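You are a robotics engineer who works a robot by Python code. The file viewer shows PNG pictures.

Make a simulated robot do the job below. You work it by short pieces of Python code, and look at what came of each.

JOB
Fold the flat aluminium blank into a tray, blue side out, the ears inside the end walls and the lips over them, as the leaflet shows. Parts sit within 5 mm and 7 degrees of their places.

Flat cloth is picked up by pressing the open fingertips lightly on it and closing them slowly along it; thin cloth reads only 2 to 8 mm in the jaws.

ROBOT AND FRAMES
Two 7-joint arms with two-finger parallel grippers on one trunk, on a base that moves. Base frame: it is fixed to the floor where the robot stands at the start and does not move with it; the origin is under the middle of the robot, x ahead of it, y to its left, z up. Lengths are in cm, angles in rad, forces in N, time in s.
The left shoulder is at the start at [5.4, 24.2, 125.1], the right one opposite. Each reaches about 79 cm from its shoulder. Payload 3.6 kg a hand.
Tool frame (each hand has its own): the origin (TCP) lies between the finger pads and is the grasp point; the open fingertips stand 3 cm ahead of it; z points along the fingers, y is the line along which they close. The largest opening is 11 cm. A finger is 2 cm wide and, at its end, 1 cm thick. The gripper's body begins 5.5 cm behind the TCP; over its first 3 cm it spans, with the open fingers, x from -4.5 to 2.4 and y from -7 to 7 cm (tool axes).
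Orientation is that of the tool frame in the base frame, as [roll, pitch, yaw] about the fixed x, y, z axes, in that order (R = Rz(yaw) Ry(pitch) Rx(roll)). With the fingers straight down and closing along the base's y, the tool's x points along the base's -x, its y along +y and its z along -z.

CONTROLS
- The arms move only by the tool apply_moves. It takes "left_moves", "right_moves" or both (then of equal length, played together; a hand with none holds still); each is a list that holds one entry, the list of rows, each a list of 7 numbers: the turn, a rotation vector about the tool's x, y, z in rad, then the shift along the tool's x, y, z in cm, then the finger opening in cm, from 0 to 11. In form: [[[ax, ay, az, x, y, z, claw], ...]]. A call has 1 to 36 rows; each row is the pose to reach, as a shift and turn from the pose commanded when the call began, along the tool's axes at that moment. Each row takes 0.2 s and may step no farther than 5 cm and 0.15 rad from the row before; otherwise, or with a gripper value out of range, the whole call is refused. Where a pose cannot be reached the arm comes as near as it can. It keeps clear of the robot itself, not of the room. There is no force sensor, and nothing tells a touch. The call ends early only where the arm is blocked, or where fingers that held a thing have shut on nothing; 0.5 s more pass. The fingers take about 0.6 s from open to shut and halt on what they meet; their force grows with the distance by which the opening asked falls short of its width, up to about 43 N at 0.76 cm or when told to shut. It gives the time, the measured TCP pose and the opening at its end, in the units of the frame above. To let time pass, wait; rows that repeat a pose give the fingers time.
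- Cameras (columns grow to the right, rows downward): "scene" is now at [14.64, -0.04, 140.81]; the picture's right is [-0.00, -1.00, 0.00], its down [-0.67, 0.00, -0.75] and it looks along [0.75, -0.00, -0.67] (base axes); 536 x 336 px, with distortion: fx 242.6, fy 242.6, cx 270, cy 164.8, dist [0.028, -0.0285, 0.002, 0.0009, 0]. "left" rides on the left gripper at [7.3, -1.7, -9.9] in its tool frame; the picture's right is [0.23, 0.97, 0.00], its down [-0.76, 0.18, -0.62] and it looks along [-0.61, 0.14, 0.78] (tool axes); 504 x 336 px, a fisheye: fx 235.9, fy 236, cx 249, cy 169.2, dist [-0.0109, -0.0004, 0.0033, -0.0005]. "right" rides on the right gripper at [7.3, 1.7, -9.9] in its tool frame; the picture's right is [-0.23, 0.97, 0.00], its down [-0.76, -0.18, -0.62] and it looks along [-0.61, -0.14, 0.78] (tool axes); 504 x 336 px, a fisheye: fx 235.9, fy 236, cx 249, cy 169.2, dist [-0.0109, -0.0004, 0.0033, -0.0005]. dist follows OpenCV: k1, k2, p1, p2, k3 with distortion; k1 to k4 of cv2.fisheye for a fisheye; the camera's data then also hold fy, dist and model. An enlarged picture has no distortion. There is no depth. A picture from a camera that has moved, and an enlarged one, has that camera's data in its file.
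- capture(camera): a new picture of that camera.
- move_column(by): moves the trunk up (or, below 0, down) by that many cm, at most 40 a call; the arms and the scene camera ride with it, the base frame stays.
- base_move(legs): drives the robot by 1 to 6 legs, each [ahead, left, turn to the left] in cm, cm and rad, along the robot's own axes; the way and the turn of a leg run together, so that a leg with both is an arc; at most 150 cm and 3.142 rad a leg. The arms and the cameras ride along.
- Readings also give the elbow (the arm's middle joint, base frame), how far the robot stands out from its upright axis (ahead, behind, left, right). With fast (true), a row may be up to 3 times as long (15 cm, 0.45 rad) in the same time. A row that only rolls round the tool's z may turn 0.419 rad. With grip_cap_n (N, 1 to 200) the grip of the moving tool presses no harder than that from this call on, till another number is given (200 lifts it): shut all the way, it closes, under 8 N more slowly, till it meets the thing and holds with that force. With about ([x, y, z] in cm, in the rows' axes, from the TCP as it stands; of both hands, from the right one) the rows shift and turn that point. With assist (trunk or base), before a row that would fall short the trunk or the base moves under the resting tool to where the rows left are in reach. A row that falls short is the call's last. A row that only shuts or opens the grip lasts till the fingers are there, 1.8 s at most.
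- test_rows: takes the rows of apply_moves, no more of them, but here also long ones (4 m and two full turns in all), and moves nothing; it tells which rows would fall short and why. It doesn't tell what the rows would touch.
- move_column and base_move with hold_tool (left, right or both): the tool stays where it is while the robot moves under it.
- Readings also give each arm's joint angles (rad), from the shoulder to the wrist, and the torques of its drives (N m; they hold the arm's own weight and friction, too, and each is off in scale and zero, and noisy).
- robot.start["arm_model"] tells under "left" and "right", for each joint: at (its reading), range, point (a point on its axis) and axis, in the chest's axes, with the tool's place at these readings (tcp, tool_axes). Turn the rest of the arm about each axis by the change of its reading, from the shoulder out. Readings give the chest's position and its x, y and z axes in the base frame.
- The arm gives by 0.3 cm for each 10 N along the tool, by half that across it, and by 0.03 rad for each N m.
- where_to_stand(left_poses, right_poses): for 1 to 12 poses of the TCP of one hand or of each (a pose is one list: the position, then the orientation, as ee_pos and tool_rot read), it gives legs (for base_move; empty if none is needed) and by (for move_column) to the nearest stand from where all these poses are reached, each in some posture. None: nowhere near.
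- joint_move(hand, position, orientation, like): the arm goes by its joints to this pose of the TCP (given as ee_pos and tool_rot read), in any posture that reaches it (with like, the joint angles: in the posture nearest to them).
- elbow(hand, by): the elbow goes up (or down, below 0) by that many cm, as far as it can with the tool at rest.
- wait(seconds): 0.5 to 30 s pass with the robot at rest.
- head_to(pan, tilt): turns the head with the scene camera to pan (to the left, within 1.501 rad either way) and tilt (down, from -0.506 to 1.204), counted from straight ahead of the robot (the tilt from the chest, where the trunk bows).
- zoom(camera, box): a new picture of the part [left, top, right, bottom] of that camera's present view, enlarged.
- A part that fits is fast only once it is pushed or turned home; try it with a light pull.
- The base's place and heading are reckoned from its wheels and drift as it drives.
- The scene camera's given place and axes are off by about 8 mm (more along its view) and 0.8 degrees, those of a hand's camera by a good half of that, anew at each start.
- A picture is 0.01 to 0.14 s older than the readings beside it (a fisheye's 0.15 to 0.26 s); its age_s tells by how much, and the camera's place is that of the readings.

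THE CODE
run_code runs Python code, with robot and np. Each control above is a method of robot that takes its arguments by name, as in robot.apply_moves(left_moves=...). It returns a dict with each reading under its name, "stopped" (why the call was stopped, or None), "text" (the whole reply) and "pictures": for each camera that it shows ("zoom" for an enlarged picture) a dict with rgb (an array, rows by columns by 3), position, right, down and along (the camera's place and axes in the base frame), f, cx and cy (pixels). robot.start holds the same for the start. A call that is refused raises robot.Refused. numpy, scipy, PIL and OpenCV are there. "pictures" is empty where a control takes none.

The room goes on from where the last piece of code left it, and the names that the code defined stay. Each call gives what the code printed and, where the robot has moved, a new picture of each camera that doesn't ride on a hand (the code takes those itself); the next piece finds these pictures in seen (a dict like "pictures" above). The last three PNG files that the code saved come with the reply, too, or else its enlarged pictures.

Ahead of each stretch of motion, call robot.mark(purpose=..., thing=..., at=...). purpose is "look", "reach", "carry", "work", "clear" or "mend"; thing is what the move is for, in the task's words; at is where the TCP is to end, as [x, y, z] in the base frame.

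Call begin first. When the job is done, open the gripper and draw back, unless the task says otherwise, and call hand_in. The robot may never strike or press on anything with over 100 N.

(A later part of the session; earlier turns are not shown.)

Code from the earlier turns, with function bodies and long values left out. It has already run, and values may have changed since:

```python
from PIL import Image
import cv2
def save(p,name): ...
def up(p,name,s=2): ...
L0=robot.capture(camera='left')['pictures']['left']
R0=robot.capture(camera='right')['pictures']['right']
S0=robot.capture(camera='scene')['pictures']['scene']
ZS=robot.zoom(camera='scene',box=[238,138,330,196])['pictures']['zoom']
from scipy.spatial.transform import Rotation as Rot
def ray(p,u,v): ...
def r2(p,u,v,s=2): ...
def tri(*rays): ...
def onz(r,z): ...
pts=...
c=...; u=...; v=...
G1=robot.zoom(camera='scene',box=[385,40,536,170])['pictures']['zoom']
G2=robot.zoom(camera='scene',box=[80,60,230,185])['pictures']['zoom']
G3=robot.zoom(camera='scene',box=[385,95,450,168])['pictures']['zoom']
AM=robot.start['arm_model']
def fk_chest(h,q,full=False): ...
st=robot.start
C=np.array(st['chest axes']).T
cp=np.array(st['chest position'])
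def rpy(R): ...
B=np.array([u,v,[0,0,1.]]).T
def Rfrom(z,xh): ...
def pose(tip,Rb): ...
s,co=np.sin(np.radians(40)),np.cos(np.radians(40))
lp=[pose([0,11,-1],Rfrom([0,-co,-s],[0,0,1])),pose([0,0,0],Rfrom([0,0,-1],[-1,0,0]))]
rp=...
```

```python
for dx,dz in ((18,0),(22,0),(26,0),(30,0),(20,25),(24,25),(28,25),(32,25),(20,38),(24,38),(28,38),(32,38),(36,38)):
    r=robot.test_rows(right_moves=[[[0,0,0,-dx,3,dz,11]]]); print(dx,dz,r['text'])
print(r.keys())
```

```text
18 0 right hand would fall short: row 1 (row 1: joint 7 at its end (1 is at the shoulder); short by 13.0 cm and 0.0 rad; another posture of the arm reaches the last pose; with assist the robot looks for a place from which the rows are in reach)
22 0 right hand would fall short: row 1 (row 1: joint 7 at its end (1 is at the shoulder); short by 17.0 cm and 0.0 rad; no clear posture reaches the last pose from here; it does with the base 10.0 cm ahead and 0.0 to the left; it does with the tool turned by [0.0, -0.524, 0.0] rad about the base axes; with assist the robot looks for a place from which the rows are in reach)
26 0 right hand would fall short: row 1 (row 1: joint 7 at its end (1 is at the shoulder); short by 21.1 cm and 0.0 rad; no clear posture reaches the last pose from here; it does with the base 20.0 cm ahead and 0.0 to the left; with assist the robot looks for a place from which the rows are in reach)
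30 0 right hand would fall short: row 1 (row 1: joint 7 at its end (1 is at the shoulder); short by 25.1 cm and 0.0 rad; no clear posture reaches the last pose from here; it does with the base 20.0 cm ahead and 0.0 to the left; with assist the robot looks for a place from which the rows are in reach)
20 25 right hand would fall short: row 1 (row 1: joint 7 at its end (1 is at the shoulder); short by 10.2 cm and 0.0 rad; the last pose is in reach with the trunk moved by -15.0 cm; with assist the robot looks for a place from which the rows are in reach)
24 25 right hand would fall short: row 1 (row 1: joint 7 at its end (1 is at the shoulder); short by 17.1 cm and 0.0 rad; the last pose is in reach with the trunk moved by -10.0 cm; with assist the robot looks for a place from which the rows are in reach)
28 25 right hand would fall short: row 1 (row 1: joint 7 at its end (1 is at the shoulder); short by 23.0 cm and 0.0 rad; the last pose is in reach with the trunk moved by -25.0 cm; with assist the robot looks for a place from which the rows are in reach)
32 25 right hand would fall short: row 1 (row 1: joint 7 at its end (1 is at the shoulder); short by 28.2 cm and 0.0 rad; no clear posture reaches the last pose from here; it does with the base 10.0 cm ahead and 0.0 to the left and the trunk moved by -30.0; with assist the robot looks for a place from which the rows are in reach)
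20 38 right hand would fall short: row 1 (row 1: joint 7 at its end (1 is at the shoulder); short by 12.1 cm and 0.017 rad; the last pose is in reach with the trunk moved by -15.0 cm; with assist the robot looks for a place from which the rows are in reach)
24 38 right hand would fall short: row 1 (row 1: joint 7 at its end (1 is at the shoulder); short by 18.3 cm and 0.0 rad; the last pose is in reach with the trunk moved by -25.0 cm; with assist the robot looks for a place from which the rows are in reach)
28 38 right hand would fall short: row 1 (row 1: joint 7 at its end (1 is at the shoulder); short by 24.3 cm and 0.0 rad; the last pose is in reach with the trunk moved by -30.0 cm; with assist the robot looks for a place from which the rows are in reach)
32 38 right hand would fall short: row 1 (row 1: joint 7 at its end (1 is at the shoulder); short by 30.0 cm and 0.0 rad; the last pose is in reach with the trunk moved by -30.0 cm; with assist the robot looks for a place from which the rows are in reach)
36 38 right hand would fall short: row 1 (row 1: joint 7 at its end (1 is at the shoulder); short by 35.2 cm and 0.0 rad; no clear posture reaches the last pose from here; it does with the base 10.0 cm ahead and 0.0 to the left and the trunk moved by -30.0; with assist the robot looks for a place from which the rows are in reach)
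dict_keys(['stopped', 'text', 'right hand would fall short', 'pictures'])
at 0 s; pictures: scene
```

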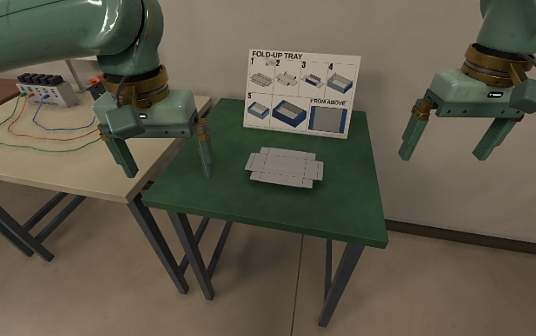

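```python
def ik(h,P,R,q0,chest,iters=80,wnull=0.0):
    cp,C=chest
    Pc=C.T@(np.array(P)-cp); Rc=C.T@R
    lo,hi=np.array(AM[h]['range']).T; q=np.array(q0,float)
    for it in range(iters):
        p,Rr,pts,axs=fk_chest(h,q,True)
        e=np.r_[(Pc-p)/30,Rot.from_matrix(Rc@Rr.T).as_rotvec()]
        if np.linalg.norm(e)<2e-4: return q,True
        J=np.r_[np.cross(axs,p-pts).T/30,axs.T]
        dq=J.T@np.linalg.solve(J@J.T+1e-3*np.eye(6),e)
        dq*=min(1,0.4/np.abs(dq).max())
        q=np.clip(q+dq,lo+.03,hi-.03)
    return q,False
def chest_at(x,y,hd,cx=8,cz=113,tilt=.2):
    Rz=Rot.from_euler('z',hd).as_matrix()
    return np.array([x,y,0])+Rz@np.array([cx,0,cz]),Rz@Rot.from_euler('y',tilt).as_matrix()
def Wrot(az,el,cam=-1):
    # az: direction (blank frame, from +u toward +v) in which the wrist lies from the tip; el: elevation
    a,e=np.radians(az),np.radians(el); o=np.array([np.cos(a),np.sin(a),0]); Z=np.array([0,0,1.])
    z=-(o*np.cos(e)+Z*np.sin(e)); x=cam*(-o*np.sin(e)+Z*np.cos(e))
    return np.array([x,np.cross(z,x),z]).T
rng=np.random.default_rng(0)
def sols(h,tip,Rb,chest,n=60):
    R=B@Rb;P=c+B@np.array(tip,float)-3*R[:,2]; lo,hi=np.array(AM[h]['range']).T; out=[]
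    for i in range(n):
        q,ok=ik(h,P,R,rng.uniform(lo,hi),chest,50)
        if ok:
            el=B.T@(chest[0]+chest[1]@fk_chest(h,q,True)[2][3]-c); out.append((q,el,min((q-lo).min(),(hi-q).min())))
    return out
def show(h,name,tip,Rb,chest):
    o=sols(h,tip,Rb,chest); print(h,name,len(o))
    for sg in (1,-1):
        oo=sorted([x for x in o if x[0][5]*sg>0],key=lambda x:x[1][2])
        if oo:
            for i in sorted(set(np.linspace(0,len(oo)-1,4).astype(int))): print('   ',oo[i][0].round(2),oo[i][1].round(0),round(oo[i][2],2))
ch=chest_at(22,-1,-0.05)
for cam in (-1,1):
    print('=== cam',cam)
    show('right','H',[0,0,0],Wrot(-90,70,cam),ch)
    show('right','W',[0,-11,-1],Wrot(-90,42,cam),ch)
    show('right','Wfar',[8,-2,-1],Wrot(-55,40,cam),ch)
    show('right','Wnear',[-8,-2,-1],Wrot(-150,42,cam),ch)
    show('left','H',[0,0,0],Wrot(90,70,cam),ch)
    show('left','W',[0,11,-1],Wrot(90,42,cam),ch)
```

```text
=== cam -1
right H 19
    [ 0.97  0.08 -0.59  1.77  2.83  2.69  1.57] [-13. -26.   3.] 0.03
    [ 1.15  0.28 -0.86  1.77 -2.83  2.22  2.09] [-10. -31.   7.] 0.03
    [ 1.15  0.28 -0.86  1.77 -2.83  2.22  2.09] [-10. -31.   7.] 0.03
    [ 1.34  0.4  -1.12  1.77 -2.46  1.89  2.36] [ -8. -34.  12.] 0.4
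    [ 0.94  0.03 -0.54  1.77  2.03 -2.83  0.79] [-14. -25.   2.] 0.03
    [ 0.94  0.03 -0.54  1.78  2.02 -2.82  0.78] [-14. -25.   2.] 0.04
    [ 1.35  0.4  -1.13  1.77  1.89 -1.88  0.43] [ -8. -34.  13.] 0.74
    [ 2.19  0.32 -2.21  1.77  2.22 -0.81 -0.03] [ -7. -32.  34.] 0.36
right W 27
    [0.57 0.02 0.12 1.98 2.83 2.83 0.94] [-23. -28.  -4.] 0.03
    [ 0.82  0.85 -0.67  1.98 -1.98  1.39  2.09] [-19. -49.   7.] 0.53
    [ 1.72  1.03 -1.84  1.98 -1.3   0.69  2.14] [-14. -51.  22.] 0.53
    [-0.82  2.45  0.45  1.98  0.19  0.38  1.05] [-11. -44.  34.] 0.12
    [ 0.57  0.03  0.11  1.98  2.19 -2.78  0.3 ] [-23. -28.  -4.] 0.08
    [ 0.83  0.86 -0.69  1.98  1.95 -1.37 -0.27] [-18. -49.   7.] 0.53
    [-1.12  2.19  0.92  1.98  2.46 -0.5  -0.92] [-13. -50.  27.] 0.03
    [-0.82  2.45  0.45  1.98 -2.77 -0.38 -1.89] [-11. -44.  34.] 0.09
right Wfar 21
    [ 1.19  0.07 -0.35  0.88 -2.83  2.44  0.69] [ -9. -26.   9.] 0.03
    [ 1.37  0.29 -1.03  0.88 -1.88  1.94  1.  ] [ -7. -31.  13.] 0.69
    [ 1.78  0.3  -2.06  0.88 -0.77  1.53  0.88] [ -5. -31.  22.] 0.51
    [ 1.93  0.17 -2.54  0.88 -0.27  1.51  0.66] [ -5. -28.  26.] 0.03
    [ 1.16 -0.09  0.02  0.88  2.12 -2.83 -0.34] [-10. -22.   8.] 0.03
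    [ 1.22  0.14 -0.53  0.88  2.26 -2.29 -0.66] [ -9. -27.  10.] 0.54
    [ 1.4   0.3  -1.11  0.88  2.56 -1.89 -0.92] [ -7. -31.  14.] 0.3
    [ 1.84  0.26 -2.25  0.88 -2.83 -1.51 -1.46] [ -5. -30.  24.] 0.03
right Wnear 14
    [ 0.43  0.17 -0.91  2.46  2.2   2.19  2.9 ] [-27. -31.  -6.] 0.05
    [ 0.49  0.21 -0.95  2.46  2.23  2.21  2.97] [-25. -32.  -6.] 0.03
    [-0.06 -0.37 -0.61  2.46  2.13  1.84  2.35] [-44. -17.  -4.] 0.03
    [ 0.79  0.37 -1.19  2.46  2.37  2.24 -2.97] [-18. -35.  -1.] 0.03
    [ 0.12 -0.14 -0.69  2.46  0.31 -2.    0.74] [-38. -23.  -7.] 0.05
    [-0.03 -0.32 -0.62  2.46  0.18 -1.87  0.45] [-42. -18.  -5.] 0.05
    [-0.06 -0.37 -0.61  2.46  0.15 -1.84  0.37] [-44. -17.  -4.] 0.03
    [ 1.49  0.43 -1.77  2.46  1.01 -2.04  2.33] [ -7. -35.  15.] 0.05
left H 18
    [ 1.18  0.17 -0.85  1.62 -2.83  2.28  1.71] [-18.  26.   8.] 0.03
    [ 1.31  0.26 -1.05  1.62 -2.52  2.03  1.93] [-17.  29.  11.] 0.34
    [ 2.02  0.3  -2.    1.62 -1.41  1.07  2.25] [-16.  30.  30.] 0.56
    [ 2.36  0.03 -2.51  1.62 -0.52  0.7   1.86] [-17.  22.  39.] 0.06
    [ 1.   -0.03 -0.56  1.62  2.09 -2.83  0.5 ] [-20.  20.   4.] 0.03
    [ 1.09  0.08 -0.71  1.62  1.99 -2.51  0.33] [-19.  23.   6.] 0.35
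    [ 1.35  0.28 -1.1   1.62  1.98 -1.96  0.12] [-17.  29.  12.] 0.68
    [ 2.22  0.17 -2.28  1.62  2.59 -0.84 -0.58] [-16.  27.  35.] 0.28
left W 15
    [ 0.81  0.22 -0.19  1.6  -2.83  2.44  1.12] [-26.  28.   0.] 0.03
    [ 0.81  0.23 -0.19  1.6  -2.82  2.43  1.13] [-26.  28.   0.] 0.04
    [ 1.32  0.77 -1.23  1.6  -1.54  1.35  1.65] [-25.  42.  14.] 0.92
    [ 2.04  0.65 -2.31  1.6  -0.49  0.87  1.25] [-21.  40.  29.] 0.25
    [ 1.01  0.6  -0.72  1.6   2.21 -1.75 -0.49] [-26.  38.   7.] 0.65
    [ 1.03  0.62 -0.77  1.6   2.22 -1.7  -0.51] [-26.  38.   7.] 0.64
    [ 1.88  0.74 -2.05  1.6   2.83 -0.95 -1.2 ] [-23.  41.  25.] 0.03
=== cam 1
right H 28
    [ 0.94  0.04 -0.55  1.77  2.69  2.79 -1.7 ] [-14. -25.   2.] 0.07
    [ 1.29  0.37 -1.05  1.77 -2.55  1.97 -0.84] [ -8. -34.  11.] 0.31
    [ 1.68  0.47 -1.55  1.78 -2.03  1.44 -0.53] [ -6. -36.  21.] 0.74
    [ 2.39  0.12 -2.5   1.77 -0.74  0.54 -0.73] [-10. -27.  40.] 0.07
    [ 0.94  0.03 -0.54  1.77  2.03 -2.83 -2.36] [-14. -25.   2.] 0.03
    [ 0.94  0.03 -0.54  1.77  2.03 -2.83 -2.36] [-14. -25.   2.] 0.03
    [ 0.97  0.09 -0.6   1.77  1.96 -2.66 -2.45] [-13. -26.   3.] 0.2
    [ 2.28  0.25 -2.33  1.77  2.36 -0.69  2.97] [ -8. -30.  37.] 0.03
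right W 26
    [ 0.56  0.26 -0.05  1.98 -2.83  2.31 -1.65] [-22. -35.  -4.] 0.03
    [ 0.77  0.8  -0.6   1.98 -2.04  1.46 -1.08] [-19. -48.   6.] 0.53
    [ 1.43  1.04 -1.48  1.98 -1.51  0.87 -0.96] [-16. -51.  18.] 0.53
    [-0.96  2.29  0.69  1.98 -0.53  0.4  -1.47] [-12. -48.  30.] 0.19
    [ 0.57  0.02  0.12  1.98  2.23 -2.83 -2.81] [-23. -28.  -4.] 0.03
    [ 0.74  0.77 -0.54  1.98  1.94 -1.52  2.92] [-19. -47.   5.] 0.08
    [ 1.33  1.04 -1.36  1.98  2.06 -0.93  2.67] [-16. -51.  16.] 0.33
    [-0.83  2.43  0.47  1.98 -2.83 -0.38  1.31] [-11. -45.  34.] 0.03
right Wfar 23
    [ 1.16 -0.07 -0.03  0.88  2.83  2.77 -2.81] [-10. -22.   8.] 0.03
    [ 1.24  0.17 -0.61  0.88 -2.43  2.22 -2.28] [ -8. -28.  10.] 0.44
    [ 1.35  0.27 -0.97  0.88 -1.96  1.98 -2.16] [ -7. -31.  13.] 0.68
    [ 1.93  0.17 -2.54  0.88 -0.27  1.51 -2.48] [ -5. -28.  26.] 0.03
    [ 1.16 -0.02 -0.15  0.88  2.13 -2.63  2.67] [-10. -24.   8.] 0.23
    [ 1.56  0.35 -1.52  0.88  2.83 -1.69  2.04] [ -6. -32.  18.] 0.03
    [ 1.84  0.26 -2.25  0.88 -2.83 -1.51  1.68] [ -5. -30.  24.] 0.03
    [ 1.93  0.17 -2.54  0.88 -2.52 -1.51  1.55] [ -5. -28.  26.] 0.03
right Wnear 17
    [ 0.42  0.16 -0.9   2.46  2.2   2.19 -0.25] [-28. -30.  -6.] 0.05
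    [-0.04 -0.34 -0.62  2.46  2.13  1.86 -0.77] [-43. -18.  -5.] 0.05
    [ 1.06  0.44 -1.42  2.46  2.53  2.2   0.47] [-12. -36.   5.] 0.05
    [ 1.38  0.45 -1.69  2.46  2.72  2.09  0.84] [ -8. -35.  12.] 0.05
    [ 0.62  0.29 -1.05  2.46  0.74 -2.24 -1.57] [-22. -33.  -4.] 0.05
    [ 0.73  0.35 -1.14  2.46  0.8  -2.24 -1.44] [-19. -34.  -2.] 0.05
    [ 1.9   0.28 -2.12  2.46  1.01 -1.8  -0.52] [ -5. -30.  26.] 0.05
    [ 2.56 -0.37 -2.53  2.46  0.76 -1.23  0.19] [-17. -13.  42.] 0.03
left H 15
    [ 1.02 -0.   -0.6   1.62  2.83  2.73 -1.92] [-20.  21.   4.] 0.03
    [ 1.18  0.18 -0.86  1.62 -2.81  2.27 -1.42] [-18.  26.   8.] 0.05
    [ 1.38  0.3  -1.15  1.62 -2.38  1.91 -1.14] [-17.  30.  13.] 0.48
    [ 2.26  0.13 -2.35  1.62 -0.85  0.78 -1.09] [-16.  25.  37.] 0.21
    [ 2.02  0.3  -2.    1.62  2.3  -1.08  2.83] [-16.  30.  30.] 0.17
left W 21
    [ 0.81  0.23 -0.2   1.6  -2.81  2.43 -2.  ] [-26.  28.   0.] 0.05
    [ 0.85  0.37 -0.36  1.6  -2.49  2.16 -1.79] [-26.  32.   2.] 0.37
    [ 0.94  0.52 -0.58  1.6  -2.17  1.89 -1.63] [-26.  36.   5.] 0.69
    [ 2.16  0.54 -2.54  1.6  -0.16  0.85 -2.12] [-20.  37.  32.] 0.03
    [ 0.82  0.29 -0.27  1.6   2.17 -2.3   2.93] [-26.  30.   1.] 0.07
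    [ 1.1   0.67 -0.89  1.6   2.25 -1.6   2.57] [-26.  40.   9.] 0.43
    [ 1.74  0.78 -1.84  1.6   2.67 -1.03  2.09] [-23.  42.  22.] 0.19
    [ 1.88  0.74 -2.05  1.6   2.83 -0.95  1.94] [-23.  41.  25.] 0.03
at 0 s; pictures: none, as the robot has not moved
```

```python
robot.mark(purpose='reach',thing='aluminium blank',at=[72.4,-4.9,92])
r=robot.move_column(by=-12); print(r['text'])
```

```text
clock: 2.1
left_ee_pos: [43.0, 15.72, 105.64]
left_tool_rot: [3.14, 0.001, -3.142]
left_gripper_width: 11.03
left_joint angles: [2.351, 0.702, -1.852, 2.03, 2.564, -1.787, 1.803]
left_joint torques: [12.06, -1.43, 5.62, -3.2, -0.06, 0.07, 0.1]
left_elbow: [30.91, 42.4, 126.35]
right_ee_pos: [44.83, -27.55, 107.57]
right_tool_rot: [3.14, 0.003, 3.14]
right_gripper_width: 10.98
right_joint angles: [2.25, 1.011, -1.702, 1.963, -1.976, 2.142, -2.922]
right_joint torques: [10.08, -5.22, 4.33, -1.46, -0.05, -0.28, 0.35]
right_elbow: [26.15, -49.13, 121.1]
trunk travel left (down, up): [-24.6, 51.7]
robot x, y, heading: [-0.59, -0.4, -0.0]
stands out: [50.3, 27.0, 49.0, 55.9]
chest position: [7.31, 0.07, 113.17]
chest axes: [[0.9794, 0.0, -0.2018], [0.0, 1.0, 0.0], [0.2018, 0.0, 0.9794]]
head pan, tilt: [-0.003, 0.728]
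at 2 s; pictures: scene
```

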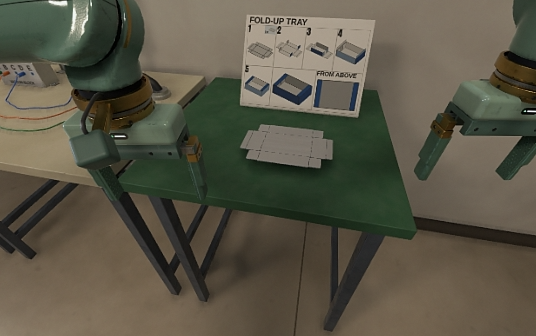

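```python
S1=seen['scene']; print({k:v for k,v in S1.items() if k!='rgb'})
def proj(p,X):
    X=np.atleast_2d(np.array(X,float)); d=X-np.array(p['position'])
    Xc=np.c_[d@p['right'],d@p['down'],d@p['along']]
    if 'model' in p:
        if p['model']=='fisheye':
            rr=np.hypot(Xc[:,0],Xc[:,1]); th=np.arctan2(rr,Xc[:,2]); k=p['dist']
            td=th*(1+k[0]*th**2+k[1]*th**4+k[2]*th**6+k[3]*th**8)
            return np.c_[p['cx']+p['f']*td*Xc[:,0]/rr,p['cy']+p['fy']*td*Xc[:,1]/rr]
        K=np.array([[p['f'],0,p['cx']],[0,p['fy'],p['cy']],[0,0,1.]])
        return cv2.projectPoints(Xc,np.zeros(3),np.zeros(3),K,np.array(p['dist'],float))[0][:,0]
    return np.c_[p['cx']+p['f']*Xc[:,0]/Xc[:,2],p['cy']+p['f']*Xc[:,1]/Xc[:,2]]
def up(p,name,s=2,g=0.7):
    a=(255*(p['rgb']/255.)**g).astype(np.uint8)
    im=Image.fromarray(a); im=im.resize((im.width*s,im.height*s),Image.LANCZOS); im.save(name)
ZS1=robot.zoom(camera='scene',box=[234,114,340,180])['pictures']['zoom']; up(ZS1,'a.png')
L1=robot.capture(camera='left')['pictures']['left']; up(L1,'b.png')
R1=robot.capture(camera='right')['pictures']['right']; up(R1,'c.png')
```

```text
{'position': array([ 19.57,  -0.03, 128.43]), 'right': array([-0.003, -1.   ,  0.   ]), 'down': array([-0.665,  0.002, -0.747]), 'along': array([ 0.747, -0.003, -0.665]), 'f': 242.6, 'cx': 270.0, 'cy': 164.8, 'fy': 242.6, 'dist': array([ 0.028, -0.029,  0.002,  0.001,  0.   ]), 'model': 'radial', 'age_s': 0.09}
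at 2 s; pictures: a.png, b.png, c.png
```

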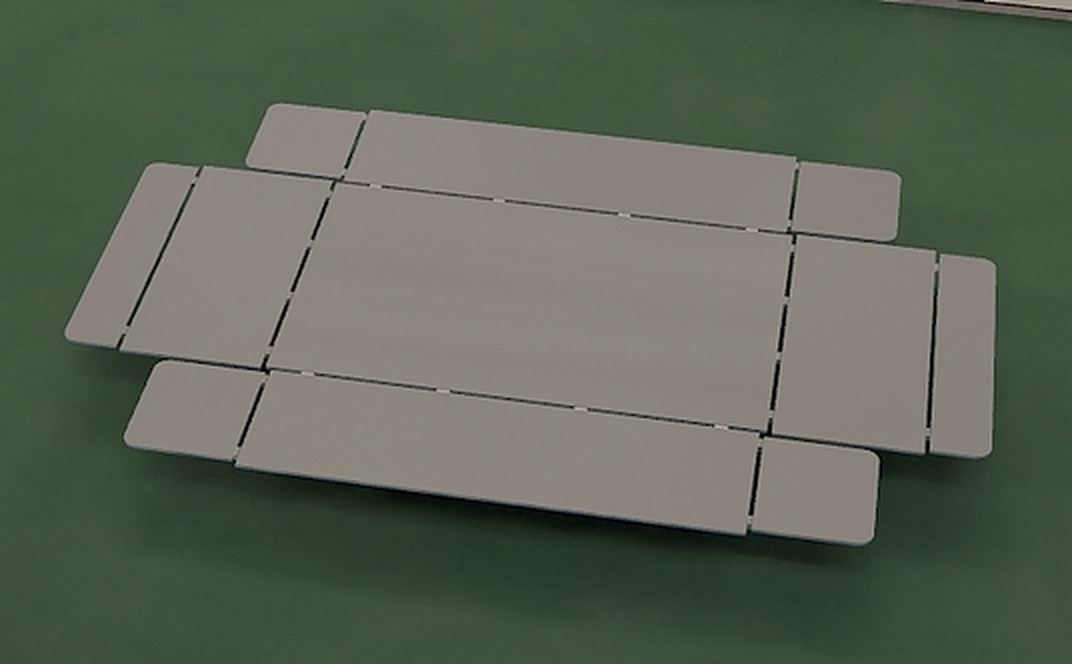

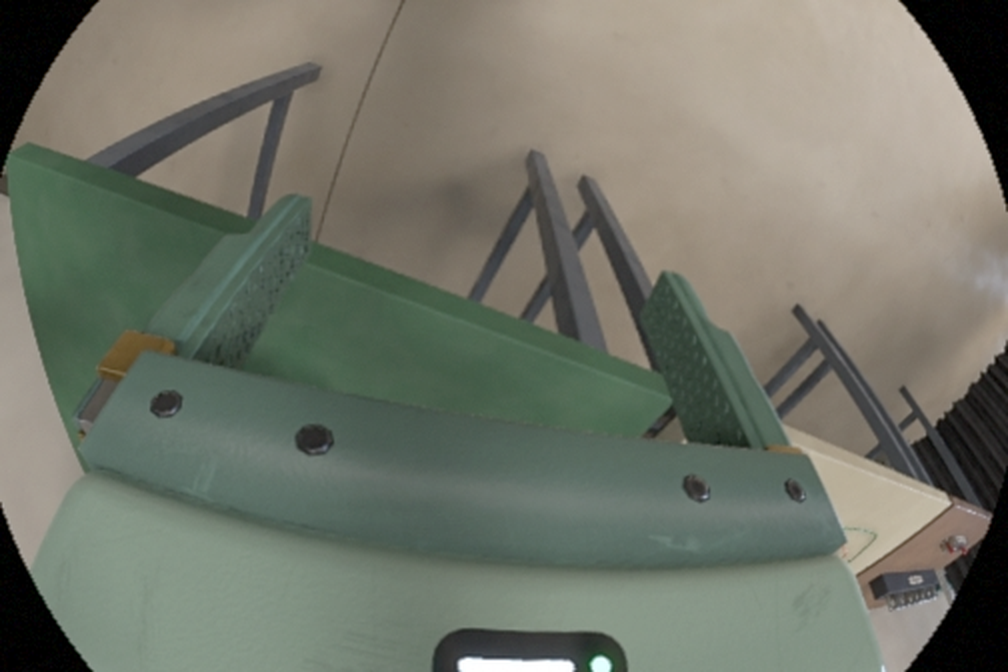

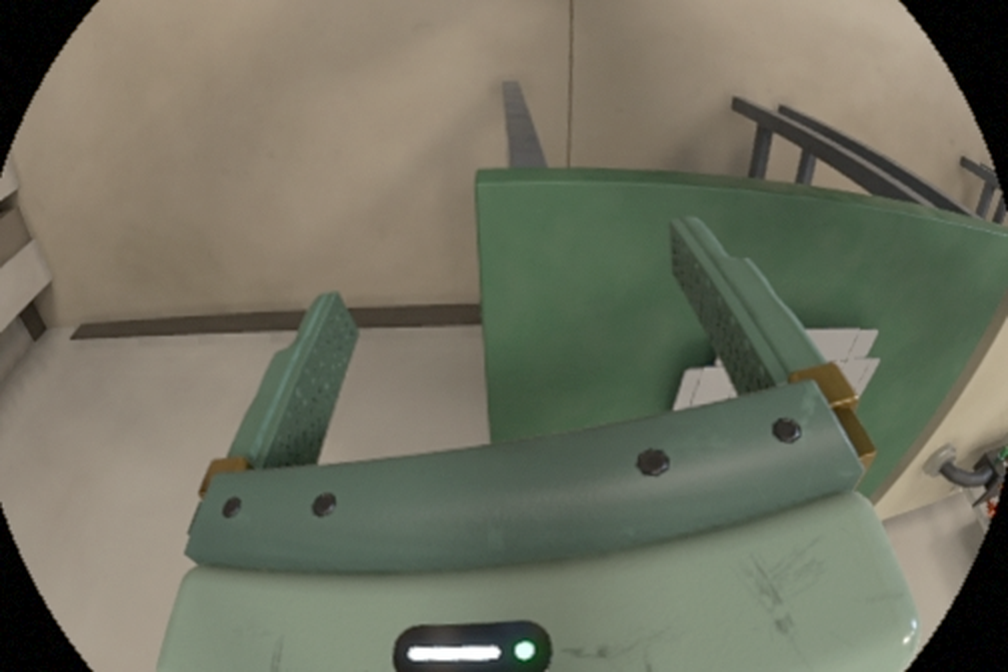

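```python
robot.mark(purpose='look',thing='aluminium blank',at=[44.8,-27.5,107.6])
r=robot.head_to(pan=-0.1,tilt=1.0); print(r['text'])
print({k:v for k,v in r['pictures']['scene'].items() if k!='rgb'})
```

```text
clock: 3.2
left_ee_pos: [43.01, 15.67, 105.66]
left_tool_rot: [3.138, -0.001, -3.142]
left_gripper_width: 11.03
left_joint angles: [2.349, 0.702, -1.852, 2.03, 2.562, -1.787, 1.803]
left_joint torques: [13.11, -0.73, 5.93, -2.58, 0.1, -0.03, 0.18]
left_elbow: [30.93, 42.03, 126.0]
right_ee_pos: [44.91, -27.63, 107.45]
right_tool_rot: [3.14, 0.001, 3.14]
right_gripper_width: 10.98
right_joint angles: [2.248, 1.011, -1.703, 1.962, -1.976, 2.14, -2.922]
right_joint torques: [10.28, -4.76, 4.8, -1.29, -0.05, -0.3, 0.3]
right_elbow: [26.28, -49.12, 121.21]
trunk travel left (down, up): [-24.6, 51.7]
robot x, y, heading: [-0.59, -0.4, -0.0]
stands out: [50.3, 27.0, 49.0, 55.9]
chest position: [7.33, 0.06, 113.17]
chest axes: [[0.9794, 0.0, -0.202], [0.0, 1.0, 0.0001], [0.202, -0.0001, 0.9794]]
head pan, tilt: [-0.098, 1.0]
Traceback (most recent call last):
  File "code13", line 4, in <module>
    print({k:v for k,v in r['pictures']['scene'].items() if k!='rgb'})
                          ~~~~~~~~~~~~~^^^^^^^^^
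KeyError: 'scene'
at 3 s; pictures: scene
```

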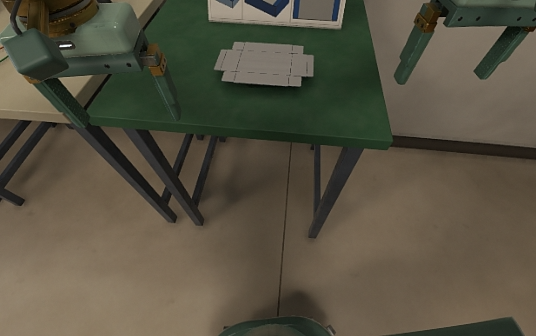

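```python
S2=seen['scene']; print({k:v for k,v in S2.items() if k!='rgb'})
for z in (0,20,30): print(onz(ray(S2,280,317),z),onz(ray(S2,222,333),z),onz(ray(S2,333,333),z))
print(onz(ray(S2,312,238),0))
up(S2,'a.png')
up(robot.zoom(camera='scene',box=[190,250,370,336])['pictures']['zoom'],'b.png')
ZS2=robot.zoom(camera='scene',box=[205,30,325,100])['pictures']['zoom']; up(ZS2,'c.png')
```

```text
{'position': array([ 17.92,  -0.75, 126.14]), 'right': array([-0.098, -0.995,  0.   ]), 'down': array([-0.837,  0.083, -0.54 ]), 'along': array([ 0.538, -0.053, -0.841]), 'f': 242.6, 'cx': 270.0, 'cy': 164.8, 'fy': 242.6, 'dist': array([ 0.028, -0.029,  0.002,  0.001,  0.   ]), 'model': 'radial', 'age_s': 0.075}
[19.411 -5.257  0.   ] [16.127 19.978  0.   ] [ 11.539 -26.963   0.   ]
[19.175 -4.543 20.   ] [16.411 16.692 20.   ] [ 12.551 -22.807  20.   ]
[19.057 -4.185 30.   ] [16.553 15.049 30.   ] [ 13.057 -20.729  30.   ]
[ 51.799 -25.85    0.   ]
at 3 s; pictures: a.png, b.png, c.png
```

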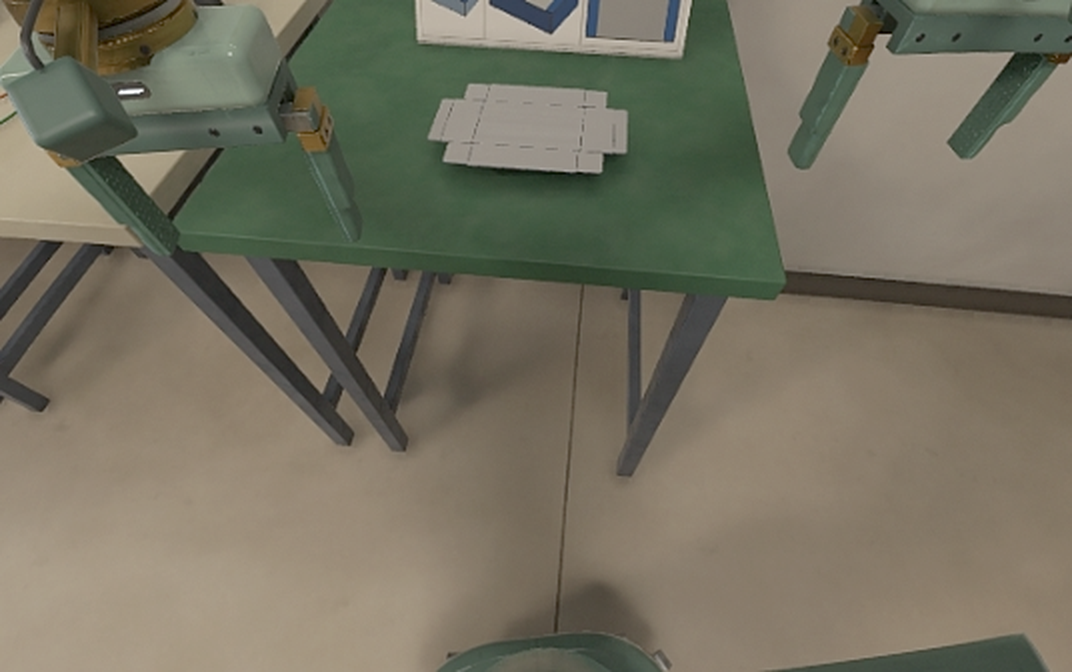

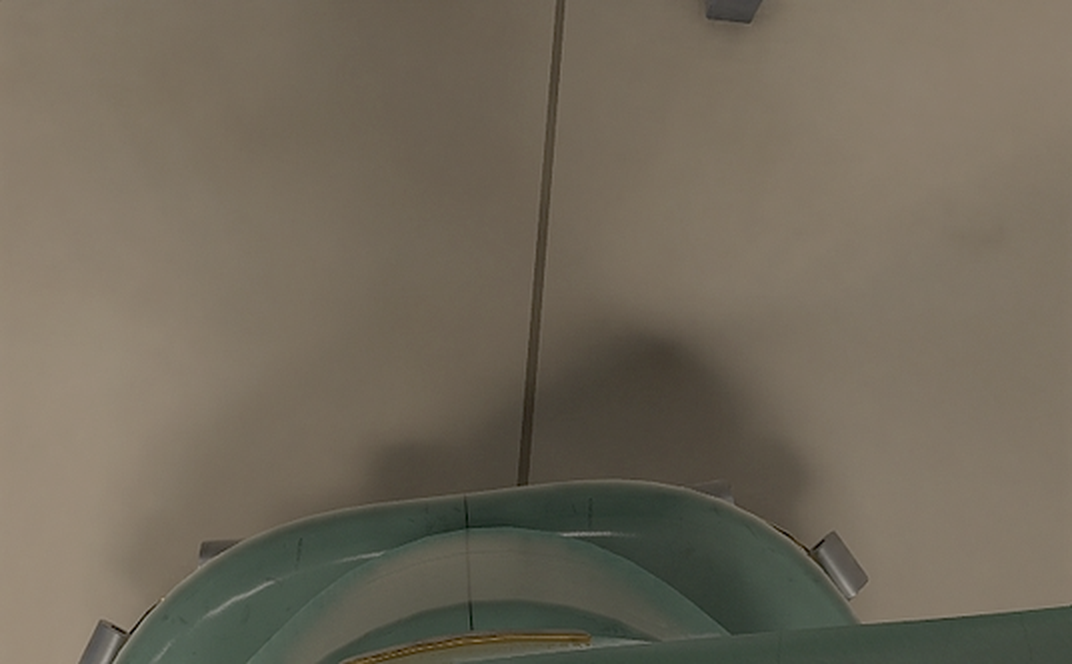

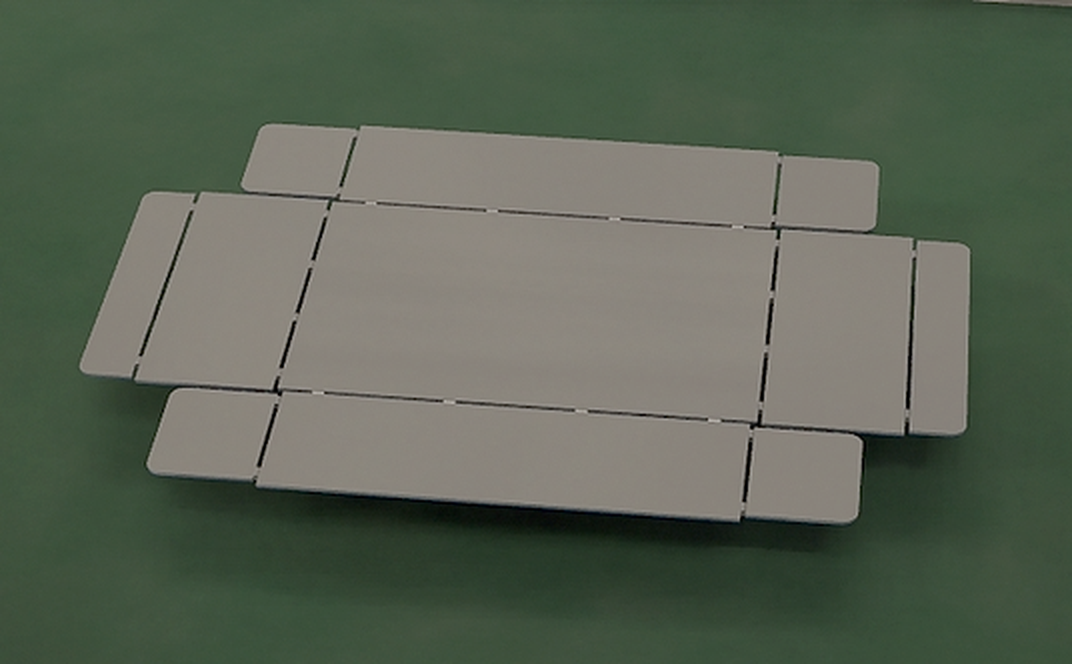

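```python
def best(h,tip,Rb,chest,sg):
    R=B@Rb;P=c+B@np.array(tip,float)-3*R[:,2]; lo,hi=np.array(AM[h]['range']).T; out=[]
    base=np.array([1.7,.5,-1.5,1.8,-2,1.4,-.6]) if h=='right' else np.array([1.7,.5,-1.5,1.8,2.2,-1.4,-.2])
    for i in range(14):
        q,ok=ik(h,P,R,np.clip(base+rng.normal(0,.45,7),lo+.1,hi-.1),chest,40)
        if ok and q[5]*sg>0:
            el=B.T@(chest[0]+chest[1]@fk_chest(h,q,True)[2][3]-c)
            if el[2]>9: out.append((round(min((q-lo).min(),(hi-q).min()),2),q.round(2),el.round(0)))
    return max(out,key=lambda x:x[0]) if out else None
for stand in ((23.4,-0.4,0),(23.4,0,-0.1),(24,3,-0.2)):
    ch=chest_at(*stand,cx=7.9,cz=113.2); print('==',stand)
    for h,nm,tip,Rb in (('right','H',[0,0,0],Wrot(-90,65,1)),('right','W',[0,-11,-1],Wrot(-90,42,1)),('right','far55',[8,-2,-1],Wrot(-55,40,1)),('right','far45',[8,-2,-1],Wrot(-45,42,1)),
        ('right','near125',[-8,-2,-1],Wrot(-125,40,1)),('right','near140',[-8,-2,-1],Wrot(-140,42,1)),('left','H',[0,0,0],Wrot(90,70,-1)),('left','W',[0,11,-1],Wrot(90,45,-1))):
        print(h,nm,best(h,tip,Rb,ch,1 if h=='right' else -1))
```

```text
== (23.4, -0.4, 0)
right H (np.float64(0.58), array([ 1.54,  0.63, -1.42,  1.93, -2.12,  1.44, -0.5 ]), array([ -5., -38.,  18.]))
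right W (np.float64(0.44), array([ 1.63,  1.17, -1.75,  2.07, -1.38,  0.71, -0.97]), array([-14., -51.,  21.]))
right far55 (np.float64(0.91), array([ 1.6 ,  0.51, -1.64,  1.09, -1.19,  1.55, -2.06]), array([ -4., -34.,  19.]))
right far45 (np.float64(0.71), array([ 1.57,  0.39, -1.51,  0.91, -1.45,  1.85, -2.29]), array([ -4., -30.,  18.]))
right near125 None
right near140 None
left H (np.float64(0.68), array([ 1.73,  0.28, -1.62,  1.6 ,  2.1 , -1.42, -0.09]), array([-15.,  32.,  23.]))
left W (np.float64(0.62), array([ 1.26,  0.66, -1.12,  1.61,  2.25, -1.47, -0.58]), array([-25.,  41.,  12.]))
== (23.4, 0, -0.1)
right H (np.float64(0.69), array([ 1.57,  0.49, -1.44,  1.82, -2.08,  1.44, -0.57]), array([ -7., -37.,  18.]))
right W (np.float64(0.54), array([ 1.16,  0.97, -1.14,  1.97, -1.7 ,  1.07, -0.99]), array([-17., -51.,  13.]))
right far55 (np.float64(0.71), array([ 1.62,  0.31, -1.66,  0.89, -1.21,  1.65, -2.16]), array([ -6., -32.,  19.]))
right far45 (np.float64(0.53), array([ 1.57,  0.15, -1.5 ,  0.62, -1.56,  2.  , -2.47]), array([ -6., -27.,  18.]))
right near125 None
right near140 None
left H (np.float64(0.8), array([ 1.73,  0.42, -1.61,  1.72,  2.06, -1.41, -0.01]), array([-14.,  33.,  22.]))
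left W (np.float64(0.68), array([ 1.05,  0.74, -0.85,  1.73,  2.18, -1.59, -0.47]), array([-24.,  41.,   9.]))
== (24, 3, -0.2)
right H (np.float64(0.75), array([ 1.58,  0.43, -1.45,  1.76, -2.04,  1.44, -0.68]), array([-10., -36.,  18.]))
right W (np.float64(0.64), array([ 1.37,  0.91, -1.38,  1.87, -1.52,  1.02, -1.12]), array([-19., -49.,  16.]))
right far55 (np.float64(0.55), array([ 1.56,  0.15, -1.49,  0.67, -1.47,  1.88, -2.32]), array([ -8., -28.,  17.]))
right far45 None
right near125 None
right near140 None
left H (np.float64(0.72), array([ 1.74,  0.49, -1.63,  1.79,  2.02, -1.38,  0.09]), array([-11.,  34.,  23.]))
left W (np.float64(0.66), array([ 1.12,  0.92, -1.02,  1.85,  2.16, -1.33, -0.49]), array([-22.,  45.,  12.]))
at 3 s; pictures: none, as the robot has not moved
```

```python
for stand in ((22,-7,0),(21,-9,0),(20,-12,0)):
    ch=chest_at(*stand,cx=7.9,cz=113.2); print('==',stand)
    for h,nm,tip,Rb in (('right','H',[0,0,0],Wrot(-90,65,1)),('right','W',[0,-11,-1],Wrot(-90,42,1)),('right','far55',[8,-2,-1],Wrot(-55,40,1)),('right','far45',[8,-2,-1],Wrot(-45,42,1)),
        ('right','near125',[-8,-1,-1],Wrot(-125,40,1)),('right','near140',[-8,-1,-1],Wrot(-140,42,1)),('right','near160',[-8,-1,-1],Wrot(-160,42,1)),('left','H',[0,0,0],Wrot(90,70,-1)),('left','W',[0,11,-1],Wrot(90,45,-1)),('left','near',[-8,2,-1],Wrot(135,45,-1))):
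        print(h,nm,best(h,tip,Rb,ch,1 if h=='right' else -1))
```

```text
== (22, -7, 0)
right H (np.float64(0.74), array([ 1.81,  0.41, -1.74,  1.77, -1.88,  1.15, -0.32]), array([ -3., -38.,  24.]))
right W (np.float64(0.47), array([ 1.88,  0.92, -2.05,  2.04, -1.36,  0.47, -0.7 ]), array([ -9., -53.,  25.]))
right far55 (np.float64(0.72), array([ 1.66,  0.32, -1.77,  0.94, -1.03,  1.47, -2.04]), array([ -3., -35.,  20.]))
right far45 (np.float64(0.57), array([ 1.62,  0.17, -1.66,  0.68, -1.3 ,  1.8 , -2.31]), array([ -4., -30.,  19.]))
right near125 None
right near140 None
right near160 None
left H (np.float64(0.8), array([ 1.38,  0.4 , -1.15,  1.66,  2.04, -1.91,  0.01]), array([-19.,  28.,  14.]))
left W (np.float64(0.5), array([ 1.23,  0.75, -1.04,  1.54,  2.36, -1.6 , -0.68]), array([-27.,  37.,  12.]))
left near (np.float64(0.1), array([ 1.04,  0.87, -1.17,  2.41,  1.15, -1.24,  0.8 ]), array([-32.,  38.,  10.]))
== (21, -9, 0)
right H (np.float64(0.76), array([ 1.71,  0.35, -1.61,  1.69, -1.98,  1.27, -0.38]), array([ -4., -38.,  22.]))
right W (np.float64(0.51), array([ 1.17,  0.86, -1.16,  2.  , -1.91,  1.02, -0.69]), array([-12., -54.,  12.]))
right far55 (np.float64(0.63), array([ 1.65,  0.23, -1.76,  0.82, -1.05,  1.51, -2.07]), array([ -4., -34.,  20.]))
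right far45 (np.float64(0.41), array([ 1.62,  0.03, -1.68,  0.44, -1.32,  1.9 , -2.42]), array([ -5., -28.,  19.]))
right near125 None
right near140 None
right near160 (np.float64(0.09), array([ 2.31, -0.31, -2.24,  2.16, -2.67,  1.48,  2.16]), array([-12., -19.,  37.]))
left H (np.float64(0.8), array([ 1.39,  0.44, -1.15,  1.65,  2.07, -1.9 , -0.05]), array([-20.,  27.,  14.]))
left W (np.float64(0.53), array([ 1.09,  0.68, -0.78,  1.47,  2.34, -1.84, -0.6 ]), array([-28.,  33.,   9.]))
left near (np.float64(0.12), array([ 1.47,  0.99, -1.62,  2.39,  1.06, -0.92,  0.86]), array([-32.,  39.,  18.]))
== (20, -12, 0)
right H (np.float64(0.65), array([ 1.64,  0.25, -1.52,  1.57, -2.06,  1.36, -0.43]), array([ -4., -38.,  20.]))
right W (np.float64(0.56), array([ 1.28,  0.78, -1.3 ,  1.95, -1.91,  0.95, -0.6 ]), array([-10., -55.,  13.]))
right far55 (np.float64(0.49), array([ 1.59,  0.09, -1.58,  0.62, -1.25,  1.62, -2.09]), array([ -5., -33.,  18.]))
right far45 None
right near125 None
right near140 None
right near160 (np.float64(0.06), array([ 2.26, -0.34, -2.2 ,  2.04, -2.63,  1.48,  2.06]), array([-12., -22.,  36.]))
left H (np.float64(0.78), array([ 1.28,  0.45, -0.98,  1.64,  2.08, -2.07, -0.05]), array([-22.,  25.,  12.]))
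left W (np.float64(0.49), array([ 1.08,  0.68, -0.7 ,  1.39,  2.38, -1.95, -0.62]), array([-28.,  30.,   9.]))
left near (np.float64(0.15), array([ 1.19,  1.07, -1.29,  2.36,  1.23, -0.98,  0.6 ]), array([-36.,  36.,  15.]))
at 3 s; pictures: none, as the robot has not moved
```

```python
for stand in ((22,-7,0),(21,-9,0)):
    ch=chest_at(*stand,cx=7.9,cz=113.2); print('==',stand)
    show('right','near115',[-8,-1,-1],Wrot(-115,35,1),ch)
    show('right','near125',[-8,-1,-1],Wrot(-125,40,1),ch)
    show('right','near140/52',[-8,-1,-1],Wrot(-140,52,1),ch)
    show('right','near180/55 camdown',[-8,-1,-1],Wrot(-180,55,-1),ch)
    show('left','near125',[-8,1,-1],Wrot(125,42,-1),ch)
    show('left','near180',[-8,1,-1],Wrot(180,50,-1),ch)
```

```text
== (22, -7, 0)
right near115 14
    [ 0.12 -0.17 -0.44  2.38  2.83  1.85 -1.05] [-35. -28.  -7.] 0.03
    [ 0.03 -0.37 -0.35  2.38  2.72  1.93 -1.32] [-39. -23.  -5.] 0.03
    [ 0.15 -0.12 -0.46  2.38  0.87 -1.83 -2.97] [-34. -29.  -7.] 0.03
    [ 0.15 -0.12 -0.46  2.38  0.87 -1.83 -2.97] [-34. -29.  -7.] 0.03
    [ 1.3   0.64 -1.61  2.38  0.62 -1.18 -1.79] [ -8. -45.  12.] 0.14
    [ 1.97  0.4  -2.28  2.38  0.3  -1.04 -1.01] [ -3. -38.  28.] 0.14
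right near125 13
    [ 0.03 -0.37 -0.5   2.39  2.46  1.93 -1.11] [-39. -22.  -5.] 0.03
    [ 0.53  0.26 -0.89  2.39  2.76  1.84 -0.22] [-22. -37.  -5.] 0.1
    [ 0.24 -0.04 -0.65  2.39  0.7  -1.92 -2.59] [-31. -30.  -7.] 0.13
    [ 0.04 -0.35 -0.51  2.39  0.58 -1.93 -2.97] [-39. -23.  -5.] 0.03
    [ 0.6   0.31 -0.95  2.39  0.79 -1.81 -2.12] [-20. -38.  -4.] 0.13
    [ 1.9   0.35 -2.14  2.39  0.65 -1.3  -1.  ] [ -3. -36.  26.] 0.13
right near140/52 21
    [ 0.42 -0.13 -0.8   2.29  2.06  2.45 -0.7 ] [-27. -26.  -6.] 0.22
    [ 0.58  0.01 -0.9   2.29  2.19  2.47 -0.49] [-22. -29.  -5.] 0.22
    [ 1.96  0.2  -2.01  2.29 -2.83  1.48  1.43] [ -3. -31.  29.] 0.03
    [ 2.17  0.08 -2.17  2.29 -2.74  1.27  1.7 ] [ -5. -28.  34.] 0.12
    [ 0.45 -0.1  -0.82  2.29  0.84 -2.46 -1.89] [-26. -27.  -6.] 0.22
    [ 0.54 -0.02 -0.88  2.29  0.95 -2.47 -1.74] [-23. -29.  -5.] 0.22
    [ 0.97  0.24 -1.2   2.29  1.19 -2.3  -1.32] [-11. -34.   2.] 0.22
    [ 2.18  0.07 -2.18  2.29  1.1  -1.25 -0.72] [ -6. -28.  35.] 0.22
right near180/55 camdown 9
    [ 1.51  0.02 -1.62  2.04  2.83  2.65 -2.15] [ -5. -26.  16.] 0.03
    [ 1.83 -0.04 -1.84  2.04 -2.83  2.13 -1.56] [ -5. -24.  25.] 0.03
    [ 1.83 -0.04 -1.84  2.04 -2.83  2.13 -1.56] [ -5. -24.  25.] 0.03
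    [ 2.1  -0.14 -2.02  2.04 -2.45  1.72 -1.22] [ -7. -21.  33.] 0.26
    [ 2.39 -0.3  -2.19  2.04  1.74 -1.29  2.91] [-13. -18.  39.] 0.1
left near125 22
    [ 0.3  -0.12 -0.11  2.34  2.83  2.46  1.51] [-38.  10.  -7.] 0.03
    [ 0.43  0.38 -0.4   2.34 -2.83  1.85  2.28] [-37.  25.  -4.] 0.03
    [ 2.06  0.77 -2.31  2.34 -2.8   0.44 -2.14] [-25.  38.  29.] 0.06
    [ 2.08  0.76 -2.33  2.34 -2.83  0.43 -2.09] [-25.  38.  29.] 0.03
    [ 0.32  0.03 -0.19  2.34  1.56 -2.28  0.28] [-38.  15.  -7.] 0.17
    [ 0.45  0.43 -0.44  2.34  1.47 -1.78  0.31] [-37.  27.  -3.] 0.17
    [ 2.07  0.76 -2.33  2.34  0.53 -0.43  1.26] [-25.  38.  29.] 0.17
    [-0.94  2.49  0.65  2.34  0.14 -0.38  1.71] [-24.  35.  33.] 0.07
left near180 15
    [ 0.53  0.14 -0.87  2.43  1.95  2.63  2.69] [-33.  18.  -5.] 0.08
    [ 0.54  0.15 -0.87  2.43  1.95  2.63  2.7 ] [-33.  18.  -5.] 0.08
    [ 0.08 -0.37 -0.59  2.43  1.84  2.18  2.31] [-42.   0.  -5.] 0.03
    [ 2.26  0.11 -2.31  2.43 -2.82  1.42 -1.16] [-17.  20.  37.] 0.04
    [ 0.09 -0.37 -0.59  2.43  0.24 -2.19  0.71] [-42.   1.  -5.] 0.04
    [ 0.08 -0.37 -0.59  2.43  0.23 -2.18  0.69] [-42.   0.  -5.] 0.03
    [ 0.9   0.37 -1.17  2.43  1.26 -2.57  2.17] [-26.  26.   2.] 0.08
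    [ 2.15  0.2  -2.22  2.43  1.18 -1.54  2.72] [-16.  23.  34.] 0.08
== (21, -9, 0)
right near115 11
    [ 0.07 -0.37 -0.4   2.31  2.72  1.88 -1.24] [-38. -24.  -5.] 0.03
    [ 0.07 -0.37 -0.4   2.31  2.72  1.88 -1.24] [-38. -24.  -5.] 0.03
    [ 0.18 -0.16 -0.5   2.31  0.82 -1.8  -2.97] [-34. -30.  -7.] 0.03
    [ 0.18 -0.16 -0.5   2.31  0.82 -1.8  -2.97] [-34. -30.  -7.] 0.03
    [ 1.17  0.56 -1.47  2.31  0.69 -1.23 -1.91] [ -9. -45.   8.] 0.2
    [ 2.15  0.17 -2.43  2.31  0.21 -1.02 -0.67] [ -5. -33.  33.] 0.14
right near125 10
    [ 0.37  0.02 -0.75  2.32  2.63  1.88 -0.51] [-28. -33.  -7.] 0.2
    [ 0.08 -0.37 -0.54  2.32  2.45  1.89 -1.03] [-38. -24.  -5.] 0.03
    [ 0.51  0.15 -0.86  2.32  0.74 -1.85 -2.26] [-23. -36.  -5.] 0.2
    [ 0.56  0.19 -0.9   2.32  0.76 -1.83 -2.2 ] [-22. -37.  -5.] 0.2
    [ 1.15  0.44 -1.43  2.32  0.8  -1.61 -1.67] [ -9. -42.   7.] 0.2
    [ 2.2   0.06 -2.36  2.31  0.55 -1.14 -0.61] [ -6. -30.  35.] 0.2
right near140/52 10
    [ 0.44 -0.18 -0.81  2.21  2.07  2.39 -0.66] [-27. -27.  -5.] 0.22
    [ 0.45 -0.17 -0.81  2.21  2.08  2.4  -0.65] [-27. -27.  -5.] 0.23
    [ 0.34 -0.28 -0.75  2.21  2.01  2.33 -0.77] [-31. -25.  -5.] 0.13
    [ 2.06  0.1  -2.08  2.21 -2.73  1.35  1.55] [ -5. -30.  32.] 0.13
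    [ 0.65 -0.   -0.95  2.21  0.98 -2.42 -1.66] [-20. -31.  -3.] 0.3
    [ 0.67  0.01 -0.96  2.21  0.99 -2.42 -1.64] [-20. -31.  -3.] 0.3
    [ 0.79  0.08 -1.05  2.21  1.08 -2.38 -1.51] [-17. -33.  -1.] 0.3
    [ 1.81  0.2  -1.88  2.21  1.21 -1.61 -0.96] [ -4. -33.  24.] 0.3
right near180/55 camdown 10
    [ 1.4  -0.04 -1.53  1.95  2.57  2.81 -2.43] [ -7. -26.  13.] 0.05
    [ 1.81 -0.08 -1.82  1.95 -2.83  2.12 -1.61] [ -6. -25.  24.] 0.03
    [ 1.81 -0.08 -1.82  1.95 -2.83  2.12 -1.61] [ -6. -25.  24.] 0.03
    [ 1.92 -0.11 -1.9   1.95 -2.65  1.95 -1.45] [ -6. -24.  28.] 0.21
    [ 1.95 -0.12 -1.92  1.95  1.76 -1.91  2.95] [ -7. -24.  28.] 0.05
    [ 2.1  -0.19 -2.02  1.95  1.76 -1.69  2.91] [ -8. -22.  33.] 0.09
left near125 25
    [ 0.33 -0.11 -0.03  2.32  2.83  2.52  1.43] [-37.   9.  -7.] 0.03
    [ 0.4   0.34 -0.29  2.32 -2.83  1.93  2.14] [-38.  22.  -5.] 0.03
    [ 1.93  0.91 -2.15  2.32 -2.45  0.46 -2.61] [-29.  38.  26.] 0.2
    [ 2.15  0.78 -2.42  2.32 -2.83  0.32 -2.05] [-27.  36.  30.] 0.03
    [ 0.35  0.1  -0.14  2.32  1.62 -2.24  0.26] [-38.  15.  -6.] 0.2
    [ 0.33 -0.29  0.06  2.32  1.82 -2.83  0.39] [-36.   4.  -5.] 0.03
    [ 0.67  0.77 -0.69  2.32  1.44 -1.36  0.29] [-37.  34.   4.] 0.2
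    [-1.12  2.27  0.87  2.32  0.79 -0.4   0.91] [-28.  37.  28.] 0.04
left near180 16
    [ 0.23 -0.17 -0.57  2.44  1.9   2.37  2.36] [-40.   5.  -7.] 0.07
    [ 0.44  0.1  -0.73  2.44  2.    2.54  2.6 ] [-36.  14.  -6.] 0.07
    [ 0.9   0.45 -1.12  2.44  2.46  2.45 -2.97] [-28.  26.   2.] 0.03
    [ 2.44 -0.01 -2.49  2.44 -2.83  1.17 -0.87] [-19.  14.  41.] 0.03
    [ 0.67  0.31 -0.92  2.44  1.12 -2.56  1.86] [-31.  21.  -2.] 0.07
    [ 1.28  0.54 -1.47  2.44  1.25 -2.21  2.26] [-23.  29.  11.] 0.07
    [ 2.19  0.26 -2.28  2.44  1.1  -1.47  2.68] [-18.  23.  34.] 0.07
    [ 2.48 -0.06 -2.52  2.44  0.92 -1.12  2.97] [-20.  13.  42.] 0.03
at 3 s; pictures: none, as the robot has not moved
```

```python
robot.mark(purpose='reach',thing='aluminium blank',at=[66.5,-33.2,107.5])
r=robot.base_move(legs=[[21.6,-5.6,0]]); print(r['text']); last=r
S3=robot.capture(camera='scene')['pictures']['scene']
def zbox(p,pts,m=6):
    q=proj(p,pts); H,W=p['rgb'].shape[:2]
    return [int(max(0,q[:,0].min()-m)),int(max(0,q[:,1].min()-m)),int(min(W,q[:,0].max()+m)),int(min(H,q[:,1].max()+m))]
def W_(p): return c+np.array(p,float)@B.T
ZS3=robot.zoom(camera='scene',box=zbox(S3,W_([[9,13,0],[-9,13,0],[9,-13,0],[-9,-13,0]])))['pictures']['zoom']; up(ZS3,'a.png')
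L3=robot.capture(camera='left')['pictures']['left']; up(L3,'b.png')
R3=robot.capture(camera='right')['pictures']['right']; up(R3,'c.png')
```

```text
clock: 6.8
left_ee_pos: [64.91, 10.26, 105.64]
left_tool_rot: [3.138, -0.001, 3.14]
left_gripper_width: 11.03
left_joint angles: [2.351, 0.702, -1.852, 2.03, 2.564, -1.787, 1.803]
left_joint torques: [12.39, -0.63, 6.02, -2.49, -0.09, 0.08, 0.16]
left_elbow: [53.37, 36.48, 126.14]
right_ee_pos: [66.78, -32.99, 107.47]
right_tool_rot: [3.14, 0.001, 3.138]
right_gripper_width: 10.98
right_joint angles: [2.246, 1.011, -1.703, 1.962, -1.976, 2.14, -2.92]
right_joint torques: [10.26, -4.9, 4.43, -1.13, -0.07, -0.24, 0.32]
right_elbow: [48.23, -54.24, 120.91]
trunk travel left (down, up): [-24.5, 51.8]
robot x, y, heading: [21.81, -5.36, 0.0]
stands out: [50.3, 31.8, 49.0, 55.9]
chest position: [29.29, -5.42, 113.18]
chest axes: [[0.9795, -0.0021, -0.2015], [0.0021, 1.0, 0.0], [0.2015, -0.0005, 0.9795]]
head pan, tilt: [-0.098, 1.0]
at 7 s; pictures: scene, a.png, b.png, c.png
```

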